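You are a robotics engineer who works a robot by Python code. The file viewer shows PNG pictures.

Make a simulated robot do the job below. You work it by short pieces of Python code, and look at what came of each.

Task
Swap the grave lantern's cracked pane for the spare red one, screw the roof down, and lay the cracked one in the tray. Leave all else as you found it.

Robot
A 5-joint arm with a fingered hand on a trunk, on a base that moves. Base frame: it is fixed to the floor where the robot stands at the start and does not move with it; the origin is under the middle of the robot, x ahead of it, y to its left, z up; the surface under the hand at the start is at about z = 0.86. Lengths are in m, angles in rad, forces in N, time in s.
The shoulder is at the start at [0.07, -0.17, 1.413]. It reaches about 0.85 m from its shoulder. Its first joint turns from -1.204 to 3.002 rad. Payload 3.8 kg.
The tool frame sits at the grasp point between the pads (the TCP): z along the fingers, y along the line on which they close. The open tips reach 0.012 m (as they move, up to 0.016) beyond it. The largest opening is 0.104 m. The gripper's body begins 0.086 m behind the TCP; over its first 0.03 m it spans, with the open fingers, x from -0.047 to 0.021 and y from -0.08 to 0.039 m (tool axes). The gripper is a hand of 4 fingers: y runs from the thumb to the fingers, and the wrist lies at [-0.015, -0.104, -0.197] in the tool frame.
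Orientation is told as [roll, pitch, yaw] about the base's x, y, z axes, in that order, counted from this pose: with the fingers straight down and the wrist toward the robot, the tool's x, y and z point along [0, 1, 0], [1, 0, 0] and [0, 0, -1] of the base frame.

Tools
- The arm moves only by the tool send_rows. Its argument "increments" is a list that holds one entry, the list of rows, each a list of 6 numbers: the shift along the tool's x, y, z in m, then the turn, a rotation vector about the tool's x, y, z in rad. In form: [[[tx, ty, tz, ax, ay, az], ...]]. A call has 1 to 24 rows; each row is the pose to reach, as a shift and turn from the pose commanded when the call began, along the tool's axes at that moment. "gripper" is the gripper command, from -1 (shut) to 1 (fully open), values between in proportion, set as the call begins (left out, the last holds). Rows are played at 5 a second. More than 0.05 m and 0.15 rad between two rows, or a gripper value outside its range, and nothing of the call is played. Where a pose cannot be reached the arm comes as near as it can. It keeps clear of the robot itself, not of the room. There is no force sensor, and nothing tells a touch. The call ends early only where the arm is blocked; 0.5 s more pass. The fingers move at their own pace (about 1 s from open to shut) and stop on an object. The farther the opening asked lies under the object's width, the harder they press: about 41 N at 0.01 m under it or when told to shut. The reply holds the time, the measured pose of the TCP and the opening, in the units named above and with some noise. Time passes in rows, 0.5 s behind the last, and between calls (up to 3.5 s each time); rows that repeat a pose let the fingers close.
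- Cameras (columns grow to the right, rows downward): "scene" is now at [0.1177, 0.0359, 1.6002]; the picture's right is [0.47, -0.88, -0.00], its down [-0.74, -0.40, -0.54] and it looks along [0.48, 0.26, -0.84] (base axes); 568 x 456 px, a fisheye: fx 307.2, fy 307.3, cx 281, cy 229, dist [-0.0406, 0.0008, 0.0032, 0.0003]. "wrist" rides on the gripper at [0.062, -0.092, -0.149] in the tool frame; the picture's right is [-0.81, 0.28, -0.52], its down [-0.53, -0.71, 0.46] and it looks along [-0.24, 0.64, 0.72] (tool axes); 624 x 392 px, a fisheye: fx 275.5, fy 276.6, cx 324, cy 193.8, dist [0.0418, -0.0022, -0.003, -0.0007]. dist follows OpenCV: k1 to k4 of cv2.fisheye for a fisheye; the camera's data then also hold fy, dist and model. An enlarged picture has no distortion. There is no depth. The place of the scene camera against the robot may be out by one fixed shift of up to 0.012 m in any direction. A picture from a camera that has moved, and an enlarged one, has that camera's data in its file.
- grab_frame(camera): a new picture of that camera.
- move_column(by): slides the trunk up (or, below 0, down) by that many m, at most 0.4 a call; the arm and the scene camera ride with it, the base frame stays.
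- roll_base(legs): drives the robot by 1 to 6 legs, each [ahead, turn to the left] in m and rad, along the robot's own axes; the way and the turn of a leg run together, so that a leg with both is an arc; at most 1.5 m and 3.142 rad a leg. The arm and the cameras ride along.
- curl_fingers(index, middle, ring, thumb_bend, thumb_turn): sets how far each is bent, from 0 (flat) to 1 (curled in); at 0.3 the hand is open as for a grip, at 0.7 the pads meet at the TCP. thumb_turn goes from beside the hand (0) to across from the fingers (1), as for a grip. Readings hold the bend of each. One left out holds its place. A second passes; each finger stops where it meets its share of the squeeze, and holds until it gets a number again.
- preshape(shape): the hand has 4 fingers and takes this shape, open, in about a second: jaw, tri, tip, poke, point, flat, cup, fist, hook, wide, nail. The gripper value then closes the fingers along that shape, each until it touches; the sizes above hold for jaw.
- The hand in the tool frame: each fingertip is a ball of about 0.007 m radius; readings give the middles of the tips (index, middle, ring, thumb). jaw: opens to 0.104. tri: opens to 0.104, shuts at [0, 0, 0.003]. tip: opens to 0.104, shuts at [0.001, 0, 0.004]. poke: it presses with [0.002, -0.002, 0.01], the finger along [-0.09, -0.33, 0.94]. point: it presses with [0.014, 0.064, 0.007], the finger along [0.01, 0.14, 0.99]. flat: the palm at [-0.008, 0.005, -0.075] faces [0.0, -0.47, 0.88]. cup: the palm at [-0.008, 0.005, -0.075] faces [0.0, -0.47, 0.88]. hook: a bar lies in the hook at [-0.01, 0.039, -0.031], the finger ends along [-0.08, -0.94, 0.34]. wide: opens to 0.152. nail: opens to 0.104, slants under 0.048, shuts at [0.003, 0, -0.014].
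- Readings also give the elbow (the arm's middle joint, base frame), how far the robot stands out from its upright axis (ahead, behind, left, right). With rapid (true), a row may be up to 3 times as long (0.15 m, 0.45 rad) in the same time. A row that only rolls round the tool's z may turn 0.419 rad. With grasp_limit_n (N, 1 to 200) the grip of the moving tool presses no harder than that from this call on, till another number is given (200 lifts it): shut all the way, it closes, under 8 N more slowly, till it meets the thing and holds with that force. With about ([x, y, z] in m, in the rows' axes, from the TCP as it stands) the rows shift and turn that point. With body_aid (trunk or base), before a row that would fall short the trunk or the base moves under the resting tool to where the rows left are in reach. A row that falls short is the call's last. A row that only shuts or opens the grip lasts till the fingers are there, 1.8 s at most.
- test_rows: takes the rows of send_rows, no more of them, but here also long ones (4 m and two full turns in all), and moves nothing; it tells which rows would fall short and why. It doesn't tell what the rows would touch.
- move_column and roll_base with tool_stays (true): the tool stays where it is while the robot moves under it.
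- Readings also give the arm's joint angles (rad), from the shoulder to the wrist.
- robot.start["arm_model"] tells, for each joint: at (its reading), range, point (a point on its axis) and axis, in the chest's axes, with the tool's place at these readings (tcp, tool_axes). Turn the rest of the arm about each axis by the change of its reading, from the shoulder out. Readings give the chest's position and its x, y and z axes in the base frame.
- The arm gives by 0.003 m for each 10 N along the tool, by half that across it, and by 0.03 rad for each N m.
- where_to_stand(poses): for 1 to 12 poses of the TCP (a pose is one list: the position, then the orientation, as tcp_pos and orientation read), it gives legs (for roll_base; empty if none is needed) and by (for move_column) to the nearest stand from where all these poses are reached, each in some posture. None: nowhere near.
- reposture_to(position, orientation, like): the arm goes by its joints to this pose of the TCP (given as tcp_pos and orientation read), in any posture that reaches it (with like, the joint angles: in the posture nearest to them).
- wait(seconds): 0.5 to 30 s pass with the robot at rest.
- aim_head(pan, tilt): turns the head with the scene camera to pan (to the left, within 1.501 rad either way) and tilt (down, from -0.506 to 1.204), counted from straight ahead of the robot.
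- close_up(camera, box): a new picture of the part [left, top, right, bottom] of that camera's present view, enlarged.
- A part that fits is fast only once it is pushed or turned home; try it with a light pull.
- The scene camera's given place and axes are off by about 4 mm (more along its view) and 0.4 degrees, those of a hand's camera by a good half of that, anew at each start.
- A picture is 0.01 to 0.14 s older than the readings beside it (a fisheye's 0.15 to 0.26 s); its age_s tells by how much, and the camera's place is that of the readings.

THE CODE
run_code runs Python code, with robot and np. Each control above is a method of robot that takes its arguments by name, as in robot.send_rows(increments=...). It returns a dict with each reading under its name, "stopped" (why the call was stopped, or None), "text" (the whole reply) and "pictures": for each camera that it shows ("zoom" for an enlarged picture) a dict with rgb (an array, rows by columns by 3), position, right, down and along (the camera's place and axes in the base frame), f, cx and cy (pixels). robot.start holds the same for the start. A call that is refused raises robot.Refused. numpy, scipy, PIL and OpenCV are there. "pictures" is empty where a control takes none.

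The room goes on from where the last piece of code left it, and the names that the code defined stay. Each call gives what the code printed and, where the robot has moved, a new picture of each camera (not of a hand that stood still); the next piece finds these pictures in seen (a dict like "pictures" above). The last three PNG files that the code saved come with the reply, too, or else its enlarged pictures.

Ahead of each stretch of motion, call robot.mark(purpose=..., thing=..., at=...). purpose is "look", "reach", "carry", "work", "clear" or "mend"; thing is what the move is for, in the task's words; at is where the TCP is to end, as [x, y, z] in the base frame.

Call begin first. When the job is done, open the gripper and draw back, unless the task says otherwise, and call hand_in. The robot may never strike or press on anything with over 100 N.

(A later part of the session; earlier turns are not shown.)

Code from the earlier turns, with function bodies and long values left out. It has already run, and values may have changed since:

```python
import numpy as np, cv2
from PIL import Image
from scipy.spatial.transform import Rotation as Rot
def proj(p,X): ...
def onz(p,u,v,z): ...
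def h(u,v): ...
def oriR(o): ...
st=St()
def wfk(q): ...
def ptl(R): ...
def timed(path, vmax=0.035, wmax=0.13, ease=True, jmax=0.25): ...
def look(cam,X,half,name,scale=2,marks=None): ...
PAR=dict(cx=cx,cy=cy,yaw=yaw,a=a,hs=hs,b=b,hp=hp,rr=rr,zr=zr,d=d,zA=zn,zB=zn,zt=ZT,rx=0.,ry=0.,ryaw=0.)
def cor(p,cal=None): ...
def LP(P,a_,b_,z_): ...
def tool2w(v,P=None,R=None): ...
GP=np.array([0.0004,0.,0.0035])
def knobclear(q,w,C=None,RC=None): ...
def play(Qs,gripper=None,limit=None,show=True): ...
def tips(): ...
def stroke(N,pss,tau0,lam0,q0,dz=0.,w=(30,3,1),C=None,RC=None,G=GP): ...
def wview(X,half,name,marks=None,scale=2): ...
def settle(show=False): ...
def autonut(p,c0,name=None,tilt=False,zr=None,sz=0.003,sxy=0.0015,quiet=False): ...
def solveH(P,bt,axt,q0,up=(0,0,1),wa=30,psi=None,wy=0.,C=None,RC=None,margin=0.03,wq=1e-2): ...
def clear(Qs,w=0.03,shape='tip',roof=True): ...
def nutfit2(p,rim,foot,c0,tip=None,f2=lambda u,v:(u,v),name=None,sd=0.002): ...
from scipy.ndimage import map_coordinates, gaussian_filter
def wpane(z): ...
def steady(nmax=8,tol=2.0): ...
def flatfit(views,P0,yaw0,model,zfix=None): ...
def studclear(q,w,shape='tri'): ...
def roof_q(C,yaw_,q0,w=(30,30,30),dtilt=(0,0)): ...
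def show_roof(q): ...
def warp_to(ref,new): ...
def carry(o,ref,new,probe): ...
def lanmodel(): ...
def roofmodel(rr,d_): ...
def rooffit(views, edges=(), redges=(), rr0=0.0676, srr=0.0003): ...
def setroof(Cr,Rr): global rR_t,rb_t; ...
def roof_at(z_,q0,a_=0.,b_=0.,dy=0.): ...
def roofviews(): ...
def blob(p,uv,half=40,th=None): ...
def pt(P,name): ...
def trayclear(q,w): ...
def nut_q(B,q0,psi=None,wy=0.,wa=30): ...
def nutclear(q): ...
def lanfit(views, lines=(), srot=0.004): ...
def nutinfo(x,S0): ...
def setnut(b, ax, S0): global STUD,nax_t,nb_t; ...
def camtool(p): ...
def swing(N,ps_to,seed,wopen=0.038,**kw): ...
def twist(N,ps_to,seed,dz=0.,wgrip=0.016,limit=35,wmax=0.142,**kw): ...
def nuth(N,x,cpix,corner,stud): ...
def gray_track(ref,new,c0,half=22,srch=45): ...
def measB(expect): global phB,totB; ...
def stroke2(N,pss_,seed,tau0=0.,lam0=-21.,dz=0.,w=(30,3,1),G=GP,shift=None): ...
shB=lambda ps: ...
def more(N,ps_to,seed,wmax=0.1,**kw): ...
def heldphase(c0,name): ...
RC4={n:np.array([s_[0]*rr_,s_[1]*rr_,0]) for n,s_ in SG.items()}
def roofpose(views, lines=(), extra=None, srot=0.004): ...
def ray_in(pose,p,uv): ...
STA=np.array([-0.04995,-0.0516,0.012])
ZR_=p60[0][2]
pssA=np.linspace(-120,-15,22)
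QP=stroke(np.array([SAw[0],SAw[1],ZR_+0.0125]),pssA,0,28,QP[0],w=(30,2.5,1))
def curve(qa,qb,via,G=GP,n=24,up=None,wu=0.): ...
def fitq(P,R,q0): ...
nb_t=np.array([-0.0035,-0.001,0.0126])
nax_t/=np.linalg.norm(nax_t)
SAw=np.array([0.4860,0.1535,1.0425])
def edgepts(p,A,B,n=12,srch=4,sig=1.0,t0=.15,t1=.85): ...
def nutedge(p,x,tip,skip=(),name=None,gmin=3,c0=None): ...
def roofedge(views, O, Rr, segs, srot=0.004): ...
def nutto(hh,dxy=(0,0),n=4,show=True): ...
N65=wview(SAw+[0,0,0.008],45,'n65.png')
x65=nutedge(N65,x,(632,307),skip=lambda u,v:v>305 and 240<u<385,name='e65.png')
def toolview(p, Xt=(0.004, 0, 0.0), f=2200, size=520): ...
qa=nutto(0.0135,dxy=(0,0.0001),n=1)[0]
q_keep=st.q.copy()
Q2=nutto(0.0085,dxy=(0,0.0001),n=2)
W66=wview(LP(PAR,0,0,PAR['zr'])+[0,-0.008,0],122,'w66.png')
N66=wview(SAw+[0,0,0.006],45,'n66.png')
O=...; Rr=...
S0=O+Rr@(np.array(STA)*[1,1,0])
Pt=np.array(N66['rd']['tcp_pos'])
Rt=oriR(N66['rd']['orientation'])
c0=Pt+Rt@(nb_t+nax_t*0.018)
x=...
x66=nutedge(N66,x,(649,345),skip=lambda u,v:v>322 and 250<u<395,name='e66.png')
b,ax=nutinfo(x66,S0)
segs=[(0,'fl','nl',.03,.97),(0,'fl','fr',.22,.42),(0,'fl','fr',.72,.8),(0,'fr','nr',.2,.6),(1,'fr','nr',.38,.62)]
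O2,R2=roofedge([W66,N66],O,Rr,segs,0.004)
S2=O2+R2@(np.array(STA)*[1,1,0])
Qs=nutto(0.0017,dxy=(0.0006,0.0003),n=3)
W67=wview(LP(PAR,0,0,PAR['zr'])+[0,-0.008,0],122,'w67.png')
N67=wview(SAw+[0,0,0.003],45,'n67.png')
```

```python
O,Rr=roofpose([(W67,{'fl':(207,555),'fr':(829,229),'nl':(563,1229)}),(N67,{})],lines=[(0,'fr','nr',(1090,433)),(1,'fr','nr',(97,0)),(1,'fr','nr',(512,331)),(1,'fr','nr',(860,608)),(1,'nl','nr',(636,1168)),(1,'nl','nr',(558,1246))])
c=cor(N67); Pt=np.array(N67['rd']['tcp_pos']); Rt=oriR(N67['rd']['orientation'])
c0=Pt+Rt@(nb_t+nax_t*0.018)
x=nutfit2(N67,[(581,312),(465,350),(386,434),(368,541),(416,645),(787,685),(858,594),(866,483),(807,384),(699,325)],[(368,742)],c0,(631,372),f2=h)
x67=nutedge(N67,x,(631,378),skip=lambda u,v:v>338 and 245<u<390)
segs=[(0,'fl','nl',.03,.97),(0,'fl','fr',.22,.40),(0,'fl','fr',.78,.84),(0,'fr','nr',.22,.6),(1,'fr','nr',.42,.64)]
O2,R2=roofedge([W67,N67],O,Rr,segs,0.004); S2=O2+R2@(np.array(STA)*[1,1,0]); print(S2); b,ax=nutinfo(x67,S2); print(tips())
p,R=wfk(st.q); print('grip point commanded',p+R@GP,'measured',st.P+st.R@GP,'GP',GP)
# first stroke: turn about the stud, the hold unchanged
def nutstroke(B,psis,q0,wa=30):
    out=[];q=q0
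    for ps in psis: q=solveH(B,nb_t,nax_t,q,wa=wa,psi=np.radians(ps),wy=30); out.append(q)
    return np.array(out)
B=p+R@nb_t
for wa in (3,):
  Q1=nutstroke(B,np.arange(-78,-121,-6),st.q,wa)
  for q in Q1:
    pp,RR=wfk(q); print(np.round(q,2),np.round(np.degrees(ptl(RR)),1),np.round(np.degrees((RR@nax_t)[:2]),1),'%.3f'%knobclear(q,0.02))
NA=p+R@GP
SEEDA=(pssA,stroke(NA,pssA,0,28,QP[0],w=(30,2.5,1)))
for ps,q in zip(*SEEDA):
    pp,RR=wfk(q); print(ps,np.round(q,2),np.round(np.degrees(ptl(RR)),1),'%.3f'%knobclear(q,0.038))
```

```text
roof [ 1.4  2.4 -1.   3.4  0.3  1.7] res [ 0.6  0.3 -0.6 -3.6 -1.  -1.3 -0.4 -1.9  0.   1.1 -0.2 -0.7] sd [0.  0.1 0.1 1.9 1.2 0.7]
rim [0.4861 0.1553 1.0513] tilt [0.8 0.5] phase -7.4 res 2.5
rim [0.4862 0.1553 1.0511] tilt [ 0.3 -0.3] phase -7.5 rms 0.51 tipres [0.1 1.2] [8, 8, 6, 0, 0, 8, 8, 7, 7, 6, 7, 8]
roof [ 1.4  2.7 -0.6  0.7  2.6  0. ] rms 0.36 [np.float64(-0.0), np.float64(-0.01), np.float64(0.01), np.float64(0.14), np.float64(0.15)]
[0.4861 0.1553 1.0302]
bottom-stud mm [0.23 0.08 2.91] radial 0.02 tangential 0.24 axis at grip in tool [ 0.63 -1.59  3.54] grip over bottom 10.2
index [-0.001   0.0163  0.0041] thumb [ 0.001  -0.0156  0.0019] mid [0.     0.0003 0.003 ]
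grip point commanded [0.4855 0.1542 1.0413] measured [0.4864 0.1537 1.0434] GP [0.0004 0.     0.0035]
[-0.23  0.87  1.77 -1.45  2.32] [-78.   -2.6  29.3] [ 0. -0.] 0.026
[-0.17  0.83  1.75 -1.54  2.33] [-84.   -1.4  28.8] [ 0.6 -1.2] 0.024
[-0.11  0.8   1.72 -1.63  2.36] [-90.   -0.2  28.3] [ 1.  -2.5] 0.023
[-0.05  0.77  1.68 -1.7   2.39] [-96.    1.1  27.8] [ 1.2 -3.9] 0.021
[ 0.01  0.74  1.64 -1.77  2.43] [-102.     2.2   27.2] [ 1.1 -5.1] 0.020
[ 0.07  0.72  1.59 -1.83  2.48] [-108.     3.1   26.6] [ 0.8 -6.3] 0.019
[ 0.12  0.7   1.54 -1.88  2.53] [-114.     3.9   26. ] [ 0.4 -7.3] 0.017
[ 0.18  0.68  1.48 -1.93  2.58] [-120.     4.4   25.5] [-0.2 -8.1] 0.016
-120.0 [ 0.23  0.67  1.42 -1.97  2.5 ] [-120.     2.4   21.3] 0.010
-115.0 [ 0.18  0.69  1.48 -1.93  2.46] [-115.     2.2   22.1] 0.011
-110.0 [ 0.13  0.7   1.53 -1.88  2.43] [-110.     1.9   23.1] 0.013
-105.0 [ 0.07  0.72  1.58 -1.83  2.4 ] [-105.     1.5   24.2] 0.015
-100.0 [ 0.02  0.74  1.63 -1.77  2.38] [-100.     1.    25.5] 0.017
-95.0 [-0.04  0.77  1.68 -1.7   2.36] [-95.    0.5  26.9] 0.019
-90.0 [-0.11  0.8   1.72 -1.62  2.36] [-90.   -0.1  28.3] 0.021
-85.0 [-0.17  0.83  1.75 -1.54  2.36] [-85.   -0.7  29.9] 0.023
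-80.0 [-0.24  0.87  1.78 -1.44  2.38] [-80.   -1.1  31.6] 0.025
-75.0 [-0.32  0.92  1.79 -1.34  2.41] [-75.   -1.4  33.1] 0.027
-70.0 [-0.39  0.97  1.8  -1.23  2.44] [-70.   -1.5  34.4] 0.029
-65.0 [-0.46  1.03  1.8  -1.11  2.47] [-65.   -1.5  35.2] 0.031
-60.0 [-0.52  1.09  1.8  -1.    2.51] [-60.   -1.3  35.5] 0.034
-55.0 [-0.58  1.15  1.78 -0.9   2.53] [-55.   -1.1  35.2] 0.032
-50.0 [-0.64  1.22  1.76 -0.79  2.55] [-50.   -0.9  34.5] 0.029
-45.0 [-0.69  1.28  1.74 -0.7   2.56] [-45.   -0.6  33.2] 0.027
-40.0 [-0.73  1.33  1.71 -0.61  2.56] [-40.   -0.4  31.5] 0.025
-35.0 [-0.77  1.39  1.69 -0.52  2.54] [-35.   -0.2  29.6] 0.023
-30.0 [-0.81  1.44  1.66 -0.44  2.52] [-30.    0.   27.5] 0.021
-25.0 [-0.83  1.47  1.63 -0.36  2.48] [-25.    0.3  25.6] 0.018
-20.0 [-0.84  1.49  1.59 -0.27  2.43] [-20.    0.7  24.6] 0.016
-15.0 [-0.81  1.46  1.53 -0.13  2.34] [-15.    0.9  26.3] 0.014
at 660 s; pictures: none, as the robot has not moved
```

```python
NA=np.array([0.4863,0.1542,1.0418]); KA=dict(tau0=0,lam0=28,w=(30,2.5,1))
SEEDA=(pssA,stroke(NA,pssA,0,28,QP[0],w=(30,2.5,1)))
pp=np.linspace(-78,-114,13); Q1=stroke2(NA,pp,SEEDA,**KA); d0=st.q-Q1[0]
Q1=Q1+d0*np.linspace(1,0,13)[:,None]
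print([np.round((wfk(q)[0]+wfk(q)[1]@GP-NA)*1000,1) for q in Q1[::3]])
robot.mark(purpose="work",thing="roof nut",at=[float(v) for v in wfk(Q1[-1])[0]])
play(list(timed(Q1,wmax=0.1,jmax=0.2)))
N68,x68,ph=heldphase(np.array([0.4862,0.1553,1.0511]),'n68.png')
NA[2]=1.0440
swing(NA,-21,SEEDA,**KA); settle(True)
N69=look('wrist',np.array([0.4862,0.1553,1.043]),50,'n69.png',2); x69=autonut(N69,np.array([0.4862,0.1545,1.0511]),'n69f.png',zr=ZR_)
```

```text
[array([-0.8,  0. , -0.5]), array([-1.7,  2.5, -0.4]), array([-1.6,  3.2, -0.1]), array([-0.9,  2.3,  0.1]), array([-0., -0.,  0.])]
t 662.1 None | tcp [0.4844 0.154  1.0441] meas-cmd [-0.3 -0.8 -0.8] [-0.002 -0.002  0.004] w 0.0203 ptl [-113.8    2.1   22.5] flex [1.3 1.1 1.4]
t 663 hand yaw -113.7 phase -5.7 index [-0.0001  0.0151  0.0029] thumb [-0.001  -0.0174  0.0021] mid [-0.0006 -0.0011  0.0025] [-0.1 -0.9 -0.6] [-0.002 -0.004  0.005]
t 667.4 None | tcp [0.4862 0.1524 1.0467] meas-cmd [ 0.5 -0.3 -0.4] [-0.001 -0.001 -0.001] w 0.0402 ptl [-21.1  -0.1  21.3] flex [-0.8  0.9  0.2]
  rim [0.4867 0.1532 1.0512] over roof 20.4 phase -10.4 tilt  score -4.66 | in tool [-0.0002  0.0002  0.0033] rim over grip 7.6
at 667 s; pictures: scene, wrist, n68.png, n69.png, n69f.png
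```

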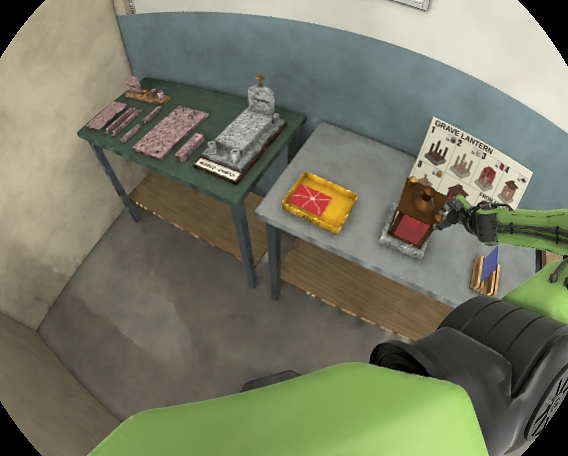

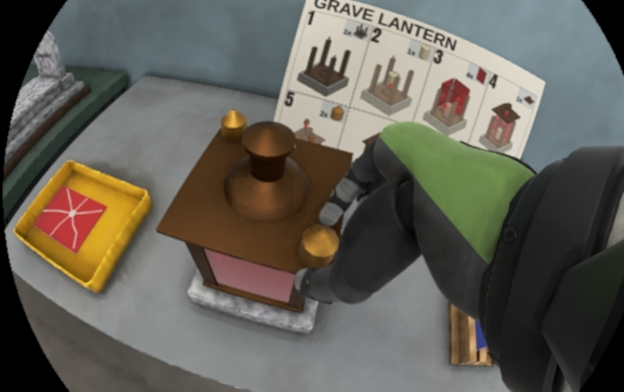

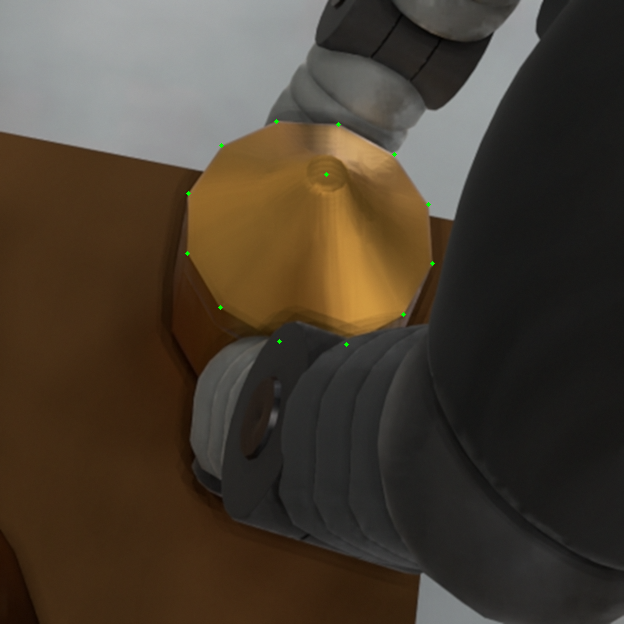

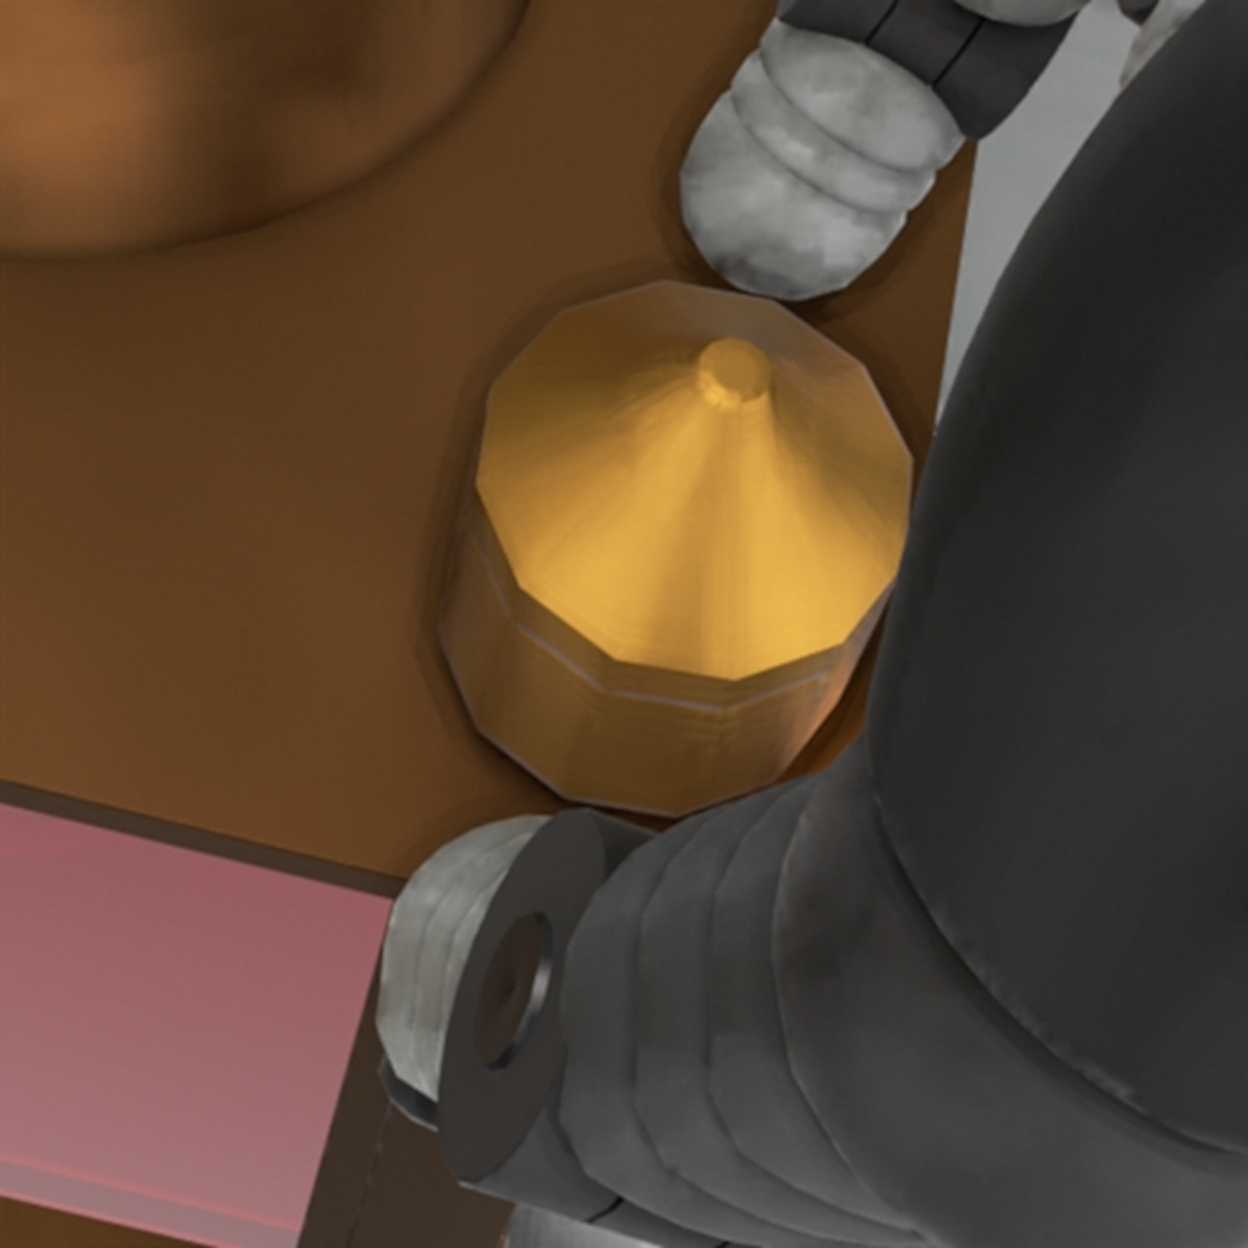

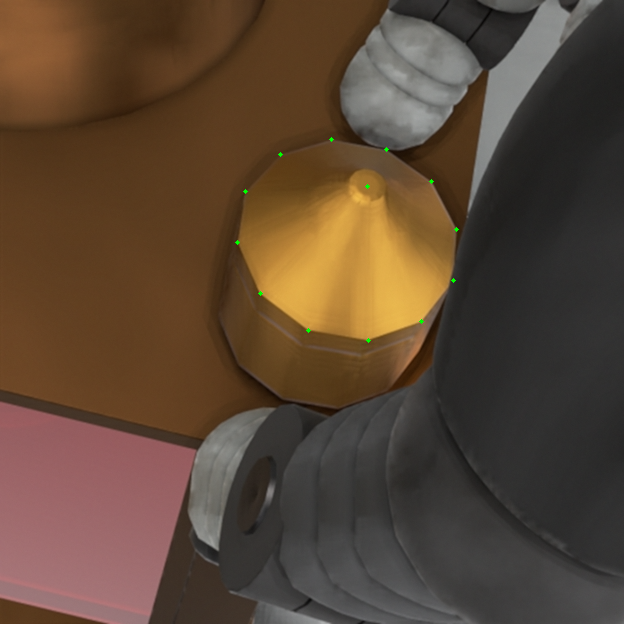

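```python
OA,RA=O2.copy(),R2.copy()
def cornerA(N):
    c_=cor(N); L=[]
    for a,f0,f1 in (('nl',.66,.80),('fr',.55,.70)):
        ends=[np.array(proj(c_,OA+RA@(RC4[a]*(1-f)+RC4['nr']*f))) for f in (f0,f1)]
        L.append(ends)
    return L
print(cornerA(N69))
def heightA(name,c0=np.array([0.4866,0.1534,1.050])):
    N=look('wrist',np.array([0.4862,0.1553,1.043]),50,name,1); x=autonut(N,c0,name,zr=ZR_,quiet=True)
    return N,x
Wc=wview(LP(PAR,0,0,PAR['zr']),122,'w69.png')
segs=[(0,'fl','nl',.1,.97),(0,'fl','fr',.7,.95),(0,'fr','nr',.02,.25),(0,'nl','nr',.03,.7)]
O3,R3=roofedge([Wc],OA,RA,segs,0.004); print(O3+R3@(np.array(STA)*[1,1,0]))
```

```text
[[array([  9.7917, 400.8243]), array([174.393 , 441.2866])], [array([474.4652,  73.0587]), array([454.8862, 197.109 ])]]
roof [ 0.4  1.8  0.8  0.7  0.8 -2.8] rms 0.97 [np.float64(0.08), np.float64(0.02), np.float64(0.55), np.float64(-0.17)]
[0.485  0.1545 1.0315]
at 667 s; pictures: w69.png
```

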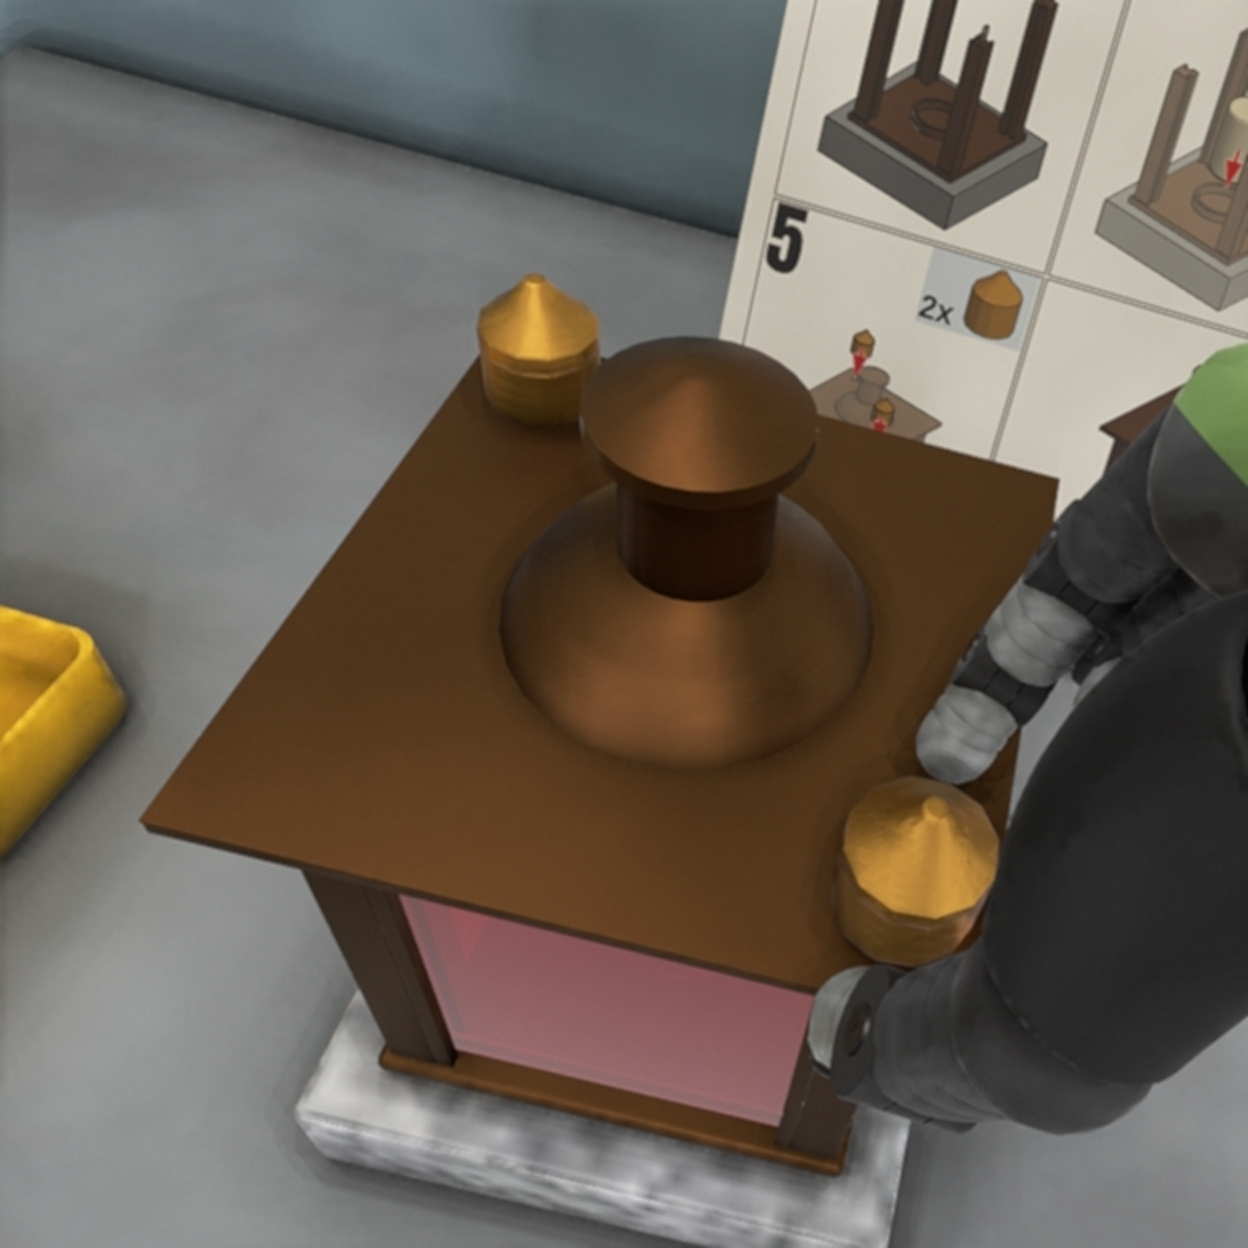

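```python
def nearedge(N):
    # top edge of the roof's near side, picked as the upper of the two edges of the plate
    c_=cor(N); ends=[np.array(proj(c_,OA+RA@(RC4['nl']*(1-f)+RC4['nr']*f))) for f in (.68,.80)]
    im=gaussian_filter(np.asarray(N['rgb']).astype(float),(1,1,0)); pts=[]
    for f in np.linspace(0,1,10):
        u,v=ends[0]*(1-f)+ends[1]*f; s=np.arange(-30,30,.25); pr=map_coordinates(im[...,0]-im[...,2],[v+s,np.full_like(s,u)],order=1); g=-np.gradient(gaussian_filter(pr,2)); pts.append((u,v+s[g.argmax()]))
    return np.array(pts)
def rimheight(N,x):
    c_=cor(N); E=np.array([onz(c_,u,v,ZR_) for u,v in nearedge(N)]); ex=RA[:,0]; d=np.median(E@ex)+0.0675+STA[0]
    o=np.array(c_['position']); dv=x[:3]-o; t=(d-o@ex)/(dv@ex); return (o[2]+t*dv[2]-ZR_)*1000
print(np.round(nearedge(N69)),rimheight(N69,x69))
turnedA=30.; zA=1.0440
def strokesA(n,wgrip=0.016,limit=35,end=-120):
    global turnedA,zA
    for i in range(n):
        NA[2]=zA; twist(NA,end,SEEDA,dz=-0.0008,wgrip=wgrip,limit=limit,**KA); print('end',tips(),np.round((st.P-st.Pc)*1000,1),np.round(Rot.from_matrix(st.R@st.Rc.T).as_rotvec(),3))
        turnedA+=-21-end-8; zA-=0.00018; NA[2]=zA; swing(NA,-21,SEEDA,**KA)
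def checkA(name):
    settle(); N,x=heightA(name); G=x[:3].copy(); G[2]=tool2w(GP)[2]
    print('t %.0f turned ~%.0f  rim %.2f mm'%(st.r['time_s'],turnedA,rimheight(N,x)),'phase %.1f'%(((np.degrees(x[3]-PAR['yaw'])+15)%30)-15),x[:3],'in tool',st.R.T@(G-st.P)); return N,x
strokesA(4); N70,x70=checkA('n70.png')
```

```text
[[ 33. 398.]
 [ 49. 401.]
 [ 65. 405.]
 [ 80. 409.]
 [ 96. 413.]
 [112. 417.]
 [127. 421.]
 [143. 425.]
 [159. 428.]
 [174. 432.]] 20.98109757140909
end index [0.0007 0.0155 0.0028] thumb [-0.0004 -0.0168  0.0031] mid [ 0.0001 -0.0006  0.0029] [ 0.1 -1.   0.4] [-0.002 -0.002 -0.002]
end index [0.0003 0.015  0.0034] thumb [ 0.     -0.0165  0.0038] mid [ 0.0001 -0.0008  0.0036] [-0.5 -0.3  0.4] [-0.001  0.003  0.   ]
end index [0.0018 0.0148 0.0039] thumb [-0.0005 -0.017   0.0026] mid [ 0.0006 -0.0011  0.0032] [-1.6  0.3  0.1] [-0.     0.002 -0.002]
end index [-0.0004  0.0156  0.0024] thumb [-0.0007 -0.0169  0.002 ] mid [-0.0006 -0.0006  0.0022] [-0.5  0.8 -0.2] [-0.002 -0.001  0.003]
t 703 turned ~394  rim 19.87 mm phase 2.0 [0.4858 0.1542 1.0492] in tool [0.0006 0.0001 0.0036]
at 703 s; pictures: scene, wrist, n70.png
```

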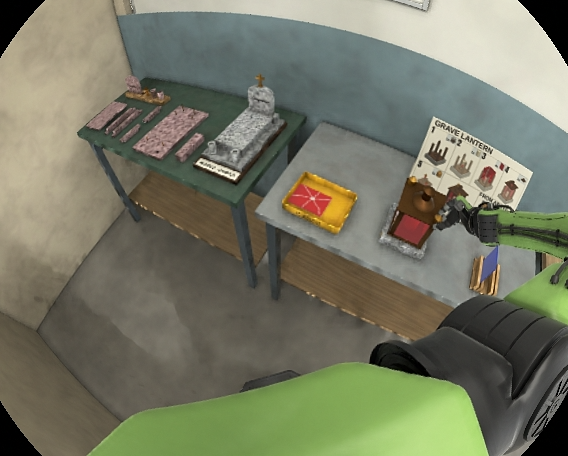

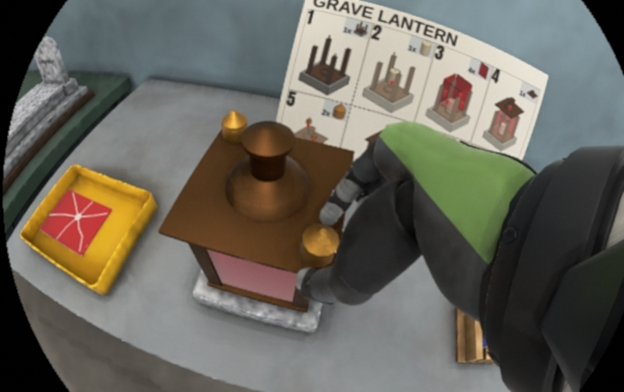

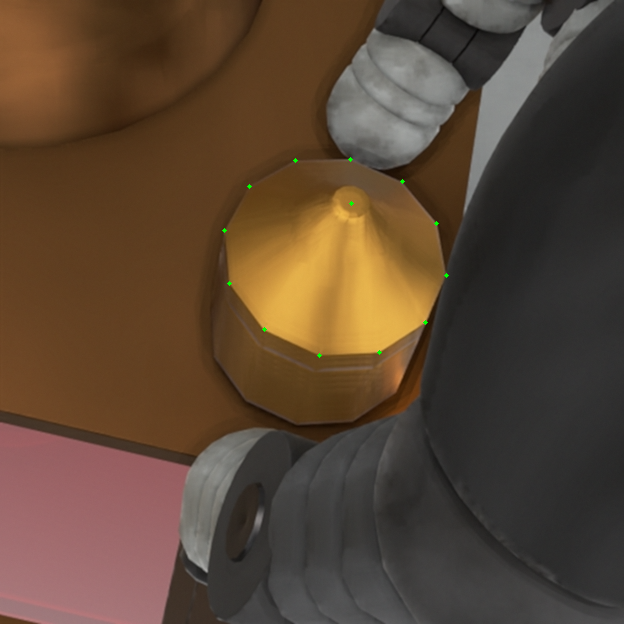

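```python
print(np.degrees(ptl(st.R)),(st.Cm-st.CN)*1000,st.q,st.qm)
strokesA(6); N71,x71=checkA('n71.png'); print(np.degrees(ptl(st.R)),(st.Cm-st.CN)*1000)
```

```text
[-21.0848   0.6303  22.6891] [-1.2  1.  -0.3] [-0.8707  1.5361  1.6125 -0.3211  2.4736] [-0.873  1.539  1.614 -0.325  2.478]
end index [0.0012 0.0159 0.0042] thumb [-0.0016 -0.0167  0.0015] mid [-0.0002 -0.0004  0.0029] [ 0.7  0.7 -1.1] [-0.002 -0.002  0.002]
end index [-0.0001  0.015   0.0027] thumb [-0.0003 -0.0175  0.0033] mid [-0.0002 -0.0013  0.003 ] [-0.1 -1.  -0.7] [-0.001 -0.003  0.002]
end index [-0.0001  0.0146  0.004 ] thumb [-0.0003 -0.0165  0.0023] mid [-0.0002 -0.001   0.0032] [-0.4 -0.3 -0.3] [-0.002  0.003  0.001]
end index [0.     0.0149 0.0037] thumb [-0.0003 -0.0172  0.003 ] mid [-0.0001 -0.0011  0.0034] [-0.3 -1.  -0.1] [-0.     0.005  0.001]
end index [0.0003 0.0152 0.0035] thumb [ 0.     -0.0167  0.0027] mid [ 0.0001 -0.0007  0.0031] [-0.5 -0.4 -1.2] [-0.003 -0.001  0.002]
end index [-0.0009  0.0143  0.0041] thumb [ 0.0004 -0.0172  0.0042] mid [-0.0003 -0.0014  0.0042] [ 0.7 -0.2 -1.2] [-0.002 -0.002  0.   ]
t 756 turned ~940  rim 18.99 mm phase 0.3 [0.4863 0.1539 1.0489] in tool [0.0009 0.0009 0.0037]
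[-20.7411   0.6303  24.3507] [0.2 0.8 0.4]
at 756 s; pictures: scene, wrist, n71.png
```

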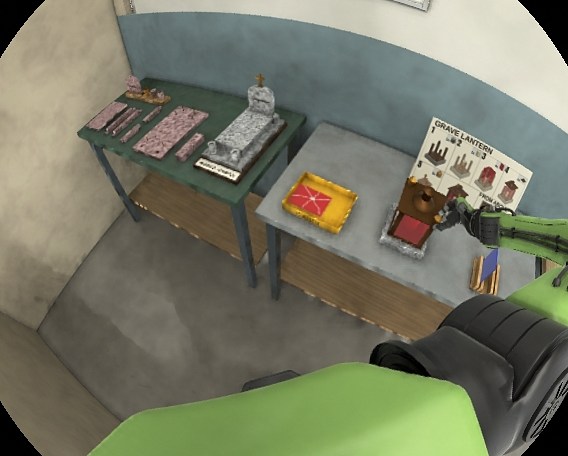

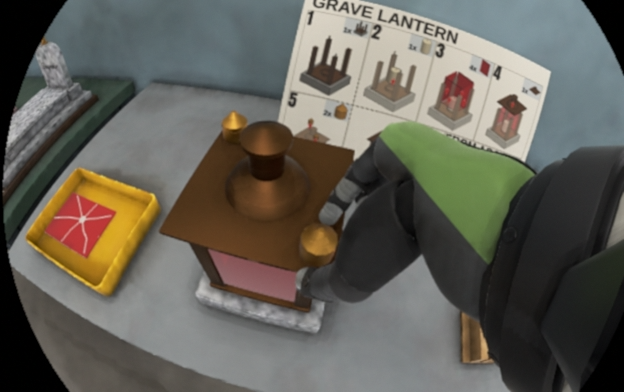

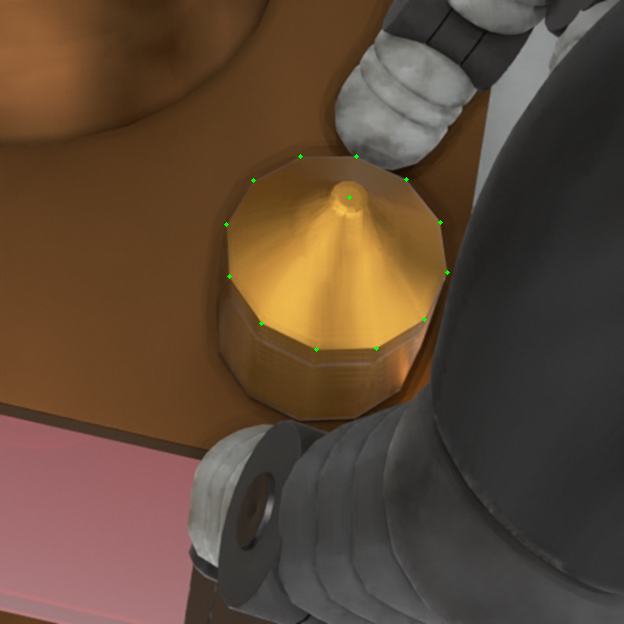

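```python
strokesA(4); N72,x72=checkA('n72.png'); print(np.degrees(ptl(st.R)),(st.Cm-st.CN)*1000,zA)
```

```text
end index [0.0059 0.0151 0.0034] thumb [-0.0005 -0.0163  0.0021] mid [ 0.0027 -0.0006  0.0027] [-1.1  1.  -0.1] [-0.003 -0.    -0.003]
end index [0.0003 0.0143 0.0027] thumb [ 0.     -0.0166  0.0021] mid [ 0.0001 -0.0011  0.0024] [-0.3  0.1 -0.6] [0.002 0.    0.003]
end index [0.0019 0.015  0.0036] thumb [-0.0003 -0.0171  0.0024] mid [ 0.0008 -0.0011  0.003 ] [-1.3  0.7  0. ] [-0.004  0.003  0.002]
end index [0.0016 0.0148 0.004 ] thumb [-0.001  -0.0173  0.0024] mid [ 0.0003 -0.0012  0.0032] [-0.1 -0.8 -0.8] [-0.001 -0.001 -0.002]
t 792 turned ~1304  rim 18.13 mm phase 0.8 [0.4851 0.1539 1.0484] in tool [ 0.0006 -0.0004  0.0036]
[-20.7984   0.4584  25.1528] [0.2 0.4 2.3] 1.041479999999999
at 792 s; pictures: scene, wrist, n72.png
```

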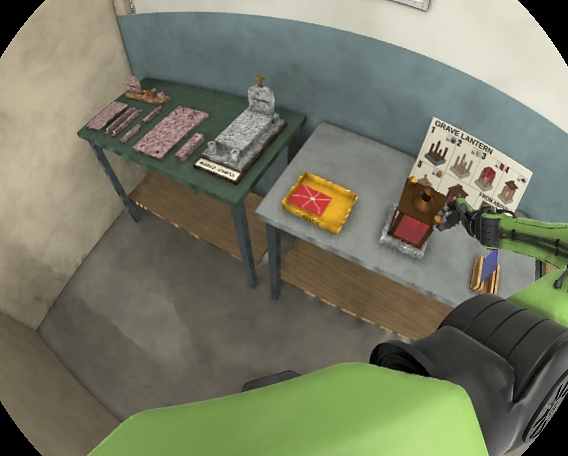

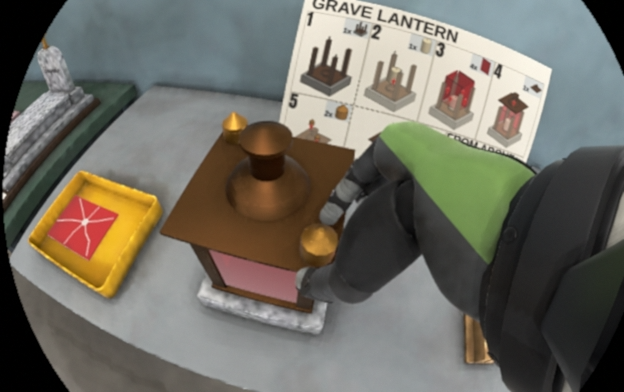

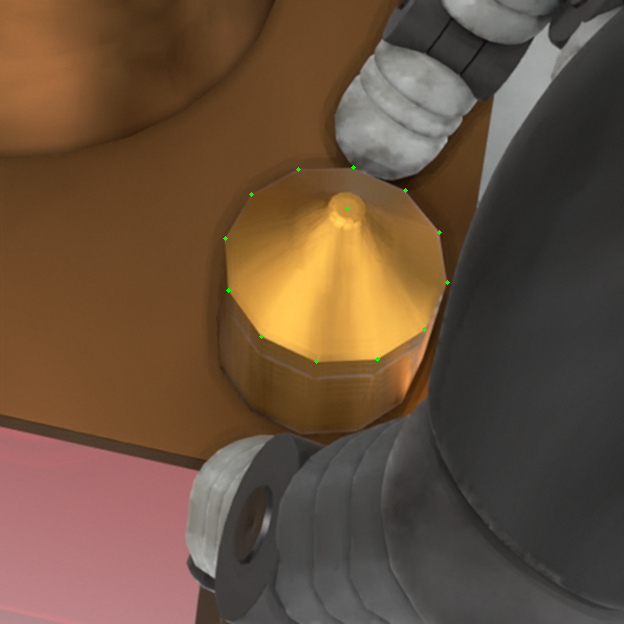

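```python
CA=np.array([0.4860,0.1542,1.0487]); NA[2]=zA=1.0418
twist(NA,-64,SEEDA,dz=-0.0004,**KA); heldphase(CA,'h1.png'); NA[2]=zA-0.0004
more(NA,-106,SEEDA,**KA); _=heldphase(CA,'h2.png')
```

```text
t 796 hand yaw -64.1 phase 4.6 index [0.0018 0.0172 0.0036] thumb [-0.0008 -0.015   0.0008] mid [0.0005 0.0011 0.0022] [ 0.2  1.4 -0.8] [ 0.005  0.002 -0.001]
t 799 hand yaw -105.8 phase 8.9 index [0.0022 0.0137 0.0032] thumb [ 0.0019 -0.0181  0.0024] mid [ 0.0021 -0.0022  0.0028] [-2.3 -0.3  0.1] [-0.003  0.007  0.003]
at 799 s; pictures: scene, wrist, h1.png, h2.png
```

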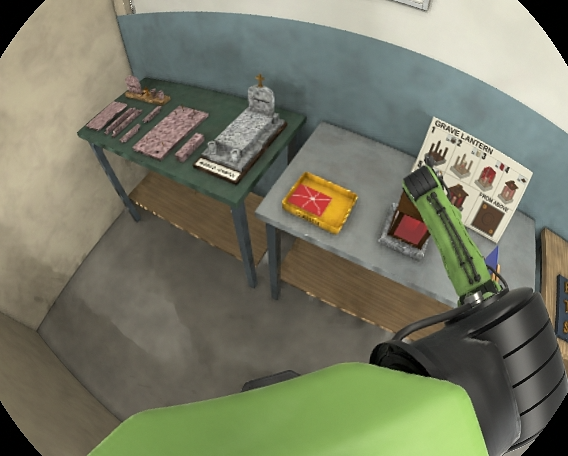

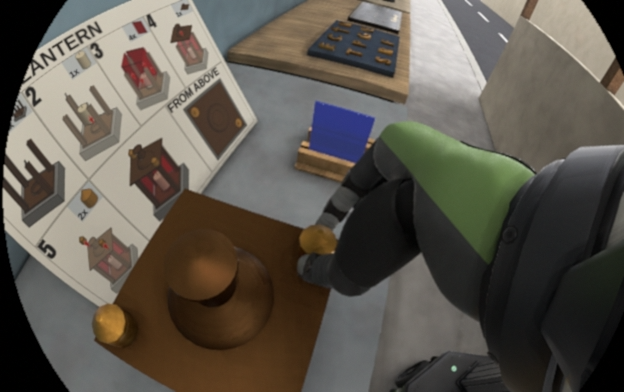

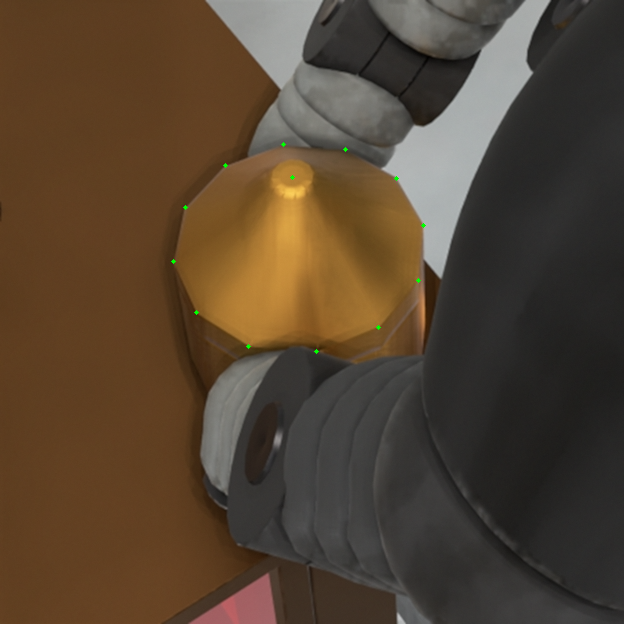

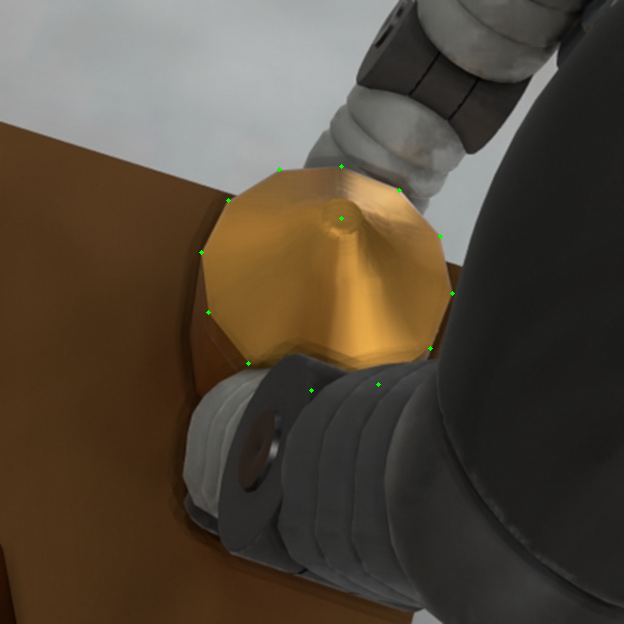

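```python
more(NA,-120,SEEDA,**KA); _=heldphase(CA,'h3.png'); print((st.Cm-st.CN)*1000, tool2w(GP))
```

```text
t 801 hand yaw -119.9 phase -3.6 index [0.0007 0.0145 0.0034] thumb [ 0.0009 -0.0181  0.0027] mid [ 0.0008 -0.0018  0.003 ] [-1.2 -1.1  0.3] [-0.004  0.004  0.002]
[0.8 0.7 1. ] [0.4851 0.1531 1.0417]
at 801 s; pictures: scene, wrist, h3.png
```

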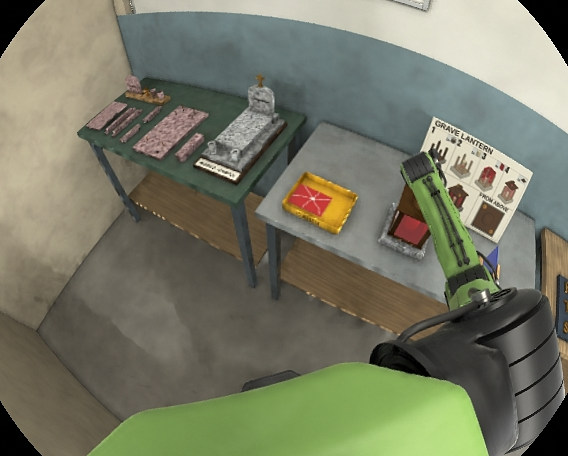

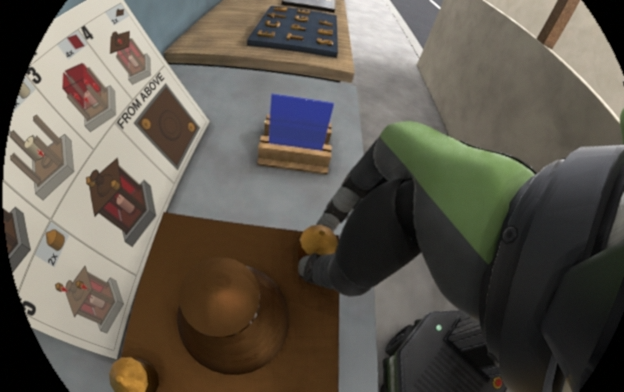

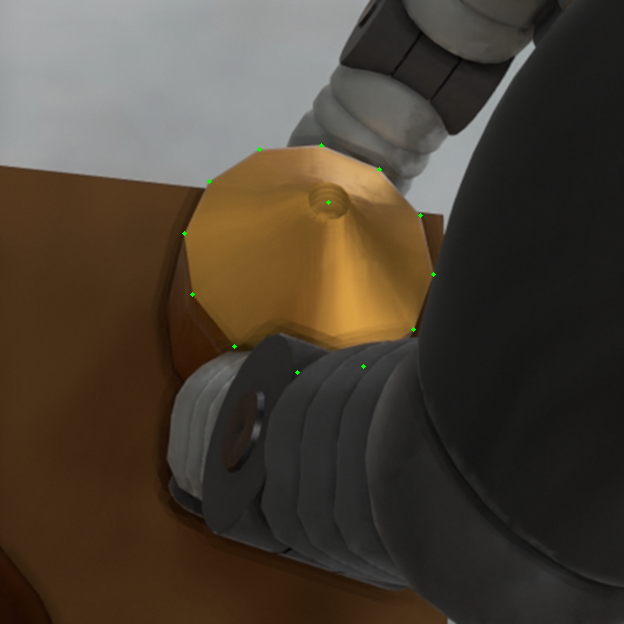

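```python
turnedA+=90; NA[2]=zA=1.0417; swing(NA,-21,SEEDA,**KA); N73,x73=checkA('n73.png')
ph0=((np.degrees(x73[3]-PAR['yaw'])+15)%30)-15
def stepped(ph0,ends,wgrip=0.016,limit=35,first=True,minfollow=5):
    global turnedA
    imgs=[]
    for i,e in enumerate(ends):
        if i==0 and first: twist(NA,e,SEEDA,dz=-0.0004,wgrip=wgrip,limit=limit,wmax=0.1,**KA); NA[2]-=0.0004
        else: more(NA,e,SEEDA,**KA)
        N,x,ph=heldphase(CA,'h%d.png'%i); d=(ph0-ph+4)%30-4; ph0=ph; turnedA+=d; print('   nut moved %.1f total %.0f'%(d,turnedA)); imgs.append(np.asarray(Image.open('h%d.png'%i)))
        if d<minfollow: break
    Image.fromarray(np.hstack([a[60:520,110:540] for a in imgs])).save('hs.png'); return ph0
ph0=stepped(ph0,[-41,-61,-81,-101,-120])
```

```text
t 805 turned ~1394  rim 18.00 mm phase -3.3 [0.4864 0.1544 1.0482] in tool [0.0012 0.0001 0.0039]
t 809 hand yaw -40.8 phase -13.2 index [-0.0002  0.0157  0.0032] thumb [ 0.0012 -0.016   0.0017] mid [ 0.0005 -0.0002  0.0024] [ 0.2 -0.3  0.2] [-0.003 -0.002  0.004]
   nut moved 10.0 total 1404
t 811 hand yaw -61.0 phase -5.5 index [0.     0.0159 0.0031] thumb [ 0.0006 -0.0171  0.0013] mid [ 0.0003 -0.0006  0.0022] [ 1.5 -0.9 -0.8] [-0.002  0.001  0.001]
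   nut moved 22.3 total 1426
t 813 hand yaw -81.1 phase 6.8 index [-0.001   0.0159  0.004 ] thumb [ 0.0015 -0.0175  0.0016] mid [ 0.0003 -0.0008  0.0028] [ 0.1  0.2 -0.9] [-0.002  0.002 -0.001]
   nut moved 17.7 total 1444
t 816 hand yaw -100.6 phase -9.2 index [0.0019 0.015  0.0032] thumb [ 0.     -0.0164  0.0031] mid [ 0.0009 -0.0007  0.0032] [-0.2 -0.1 -0.7] [-0.003 -0.005  0.008]
   nut moved 15.9 total 1460
t 818 hand yaw -119.9 phase 3.8 index [0.0002 0.015  0.0026] thumb [-0.0006 -0.0168  0.0015] mid [-0.0002 -0.0009  0.002 ] [-0.5 -0.1  0.3] [-0.001  0.001  0.001]
   nut moved 17.0 total 1477
at 818 s; pictures: scene, wrist, h2.png, h3.png, h4.png
```

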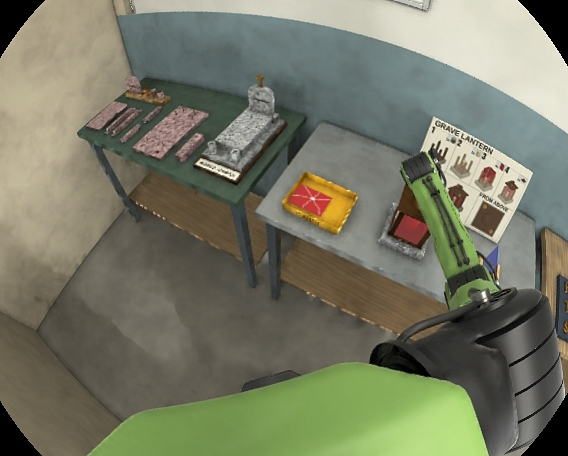

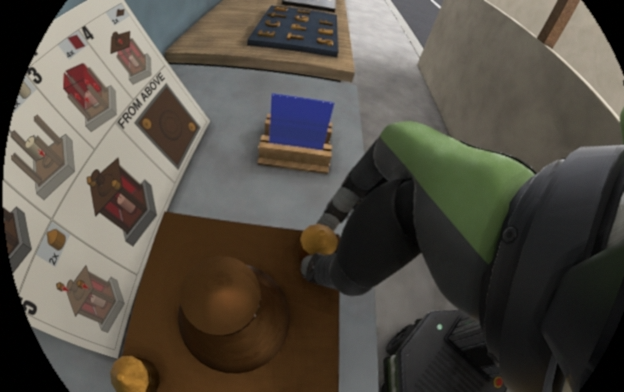

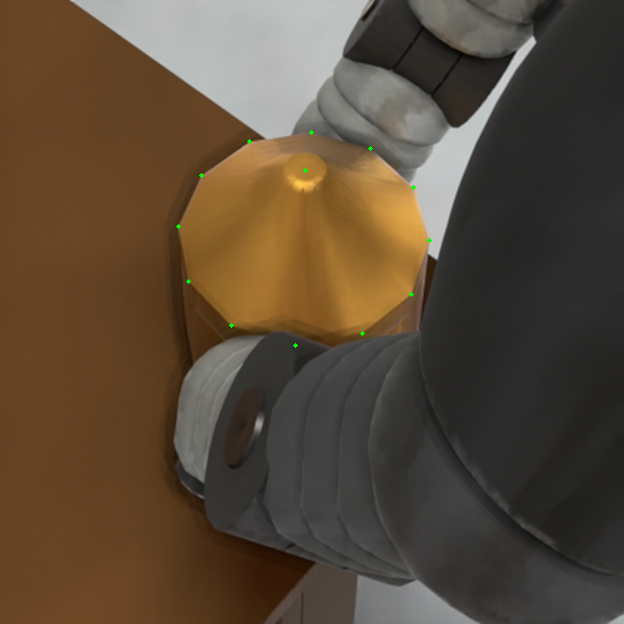

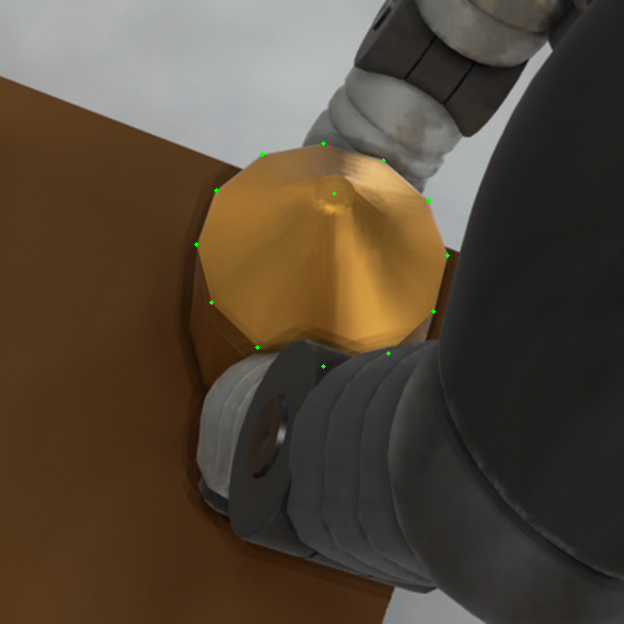

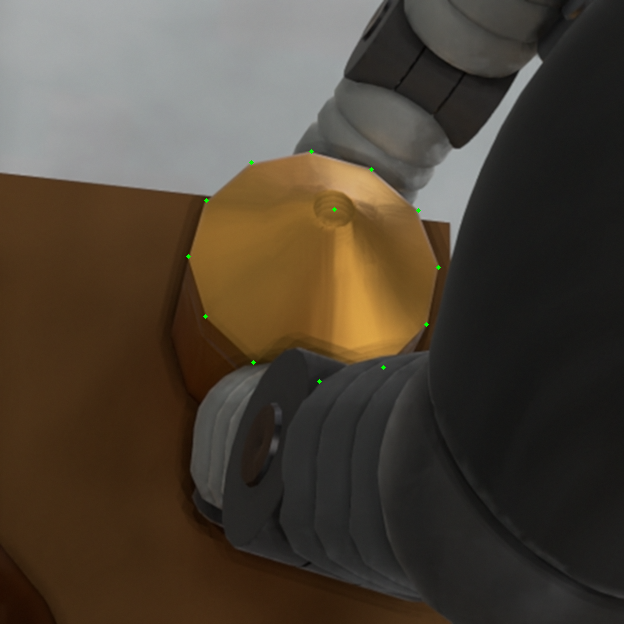

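```python
NA[2]=zA=1.0416; swing(NA,-21,SEEDA,**KA); N74,x74=checkA('n74.png')
ph0=((np.degrees(x74[3]-PAR['yaw'])+15)%30)-15
ph0=stepped(ph0,[-43,-63,-82,-101,-120],wgrip=0.014,limit=41)
```

```text
t 822 turned ~1477  rim 18.35 mm phase 4.2 [0.4852 0.1533 1.0491] in tool [-0.001  -0.0008  0.0029]
t 825 hand yaw -42.8 phase -5.5 index [0.0017 0.0176 0.0041] thumb [-0.0009 -0.0144  0.0021] mid [0.0004 0.0016 0.0031] [-1.4 -0.1 -0. ] [0.002 0.005 0.003]
   nut moved 9.6 total 1487
t 827 hand yaw -62.6 phase 7.9 index [0.0001 0.017  0.0045] thumb [-0.0009 -0.0144  0.0021] mid [-0.0004  0.0013  0.0033] [-1.   0.2 -1.1] [0.003 0.002 0.008]
   nut moved 16.6 total 1503
t 829 hand yaw -81.7 phase -5.7 index [0.0006 0.0157 0.0045] thumb [-0.0009 -0.0144  0.0021] mid [-0.0002  0.0006  0.0033] [-1.1 -0.2 -1.5] [0.001 0.001 0.005]
   nut moved 13.6 total 1517
t 832 hand yaw -100.8 phase 13.9 index [0.0079 0.0148 0.0043] thumb [ 0.0042 -0.0171  0.0039] mid [ 0.006  -0.0011  0.0041] [-7.1 -1.1 -3.1] [-0.005  0.007  0.004]
   nut moved 10.4 total 1527
t 838 hand yaw -120.0 phase 10.3 index [0.0008 0.012  0.0035] thumb [-0.0032 -0.0086  0.0015] mid [-0.0012  0.0017  0.0025] [-2.8  1.4  1.3] [-0.    -0.001  0.   ]
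   nut moved 3.7 total 1531
at 838 s; pictures: scene, wrist, h2.png, h3.png, h4.png
```

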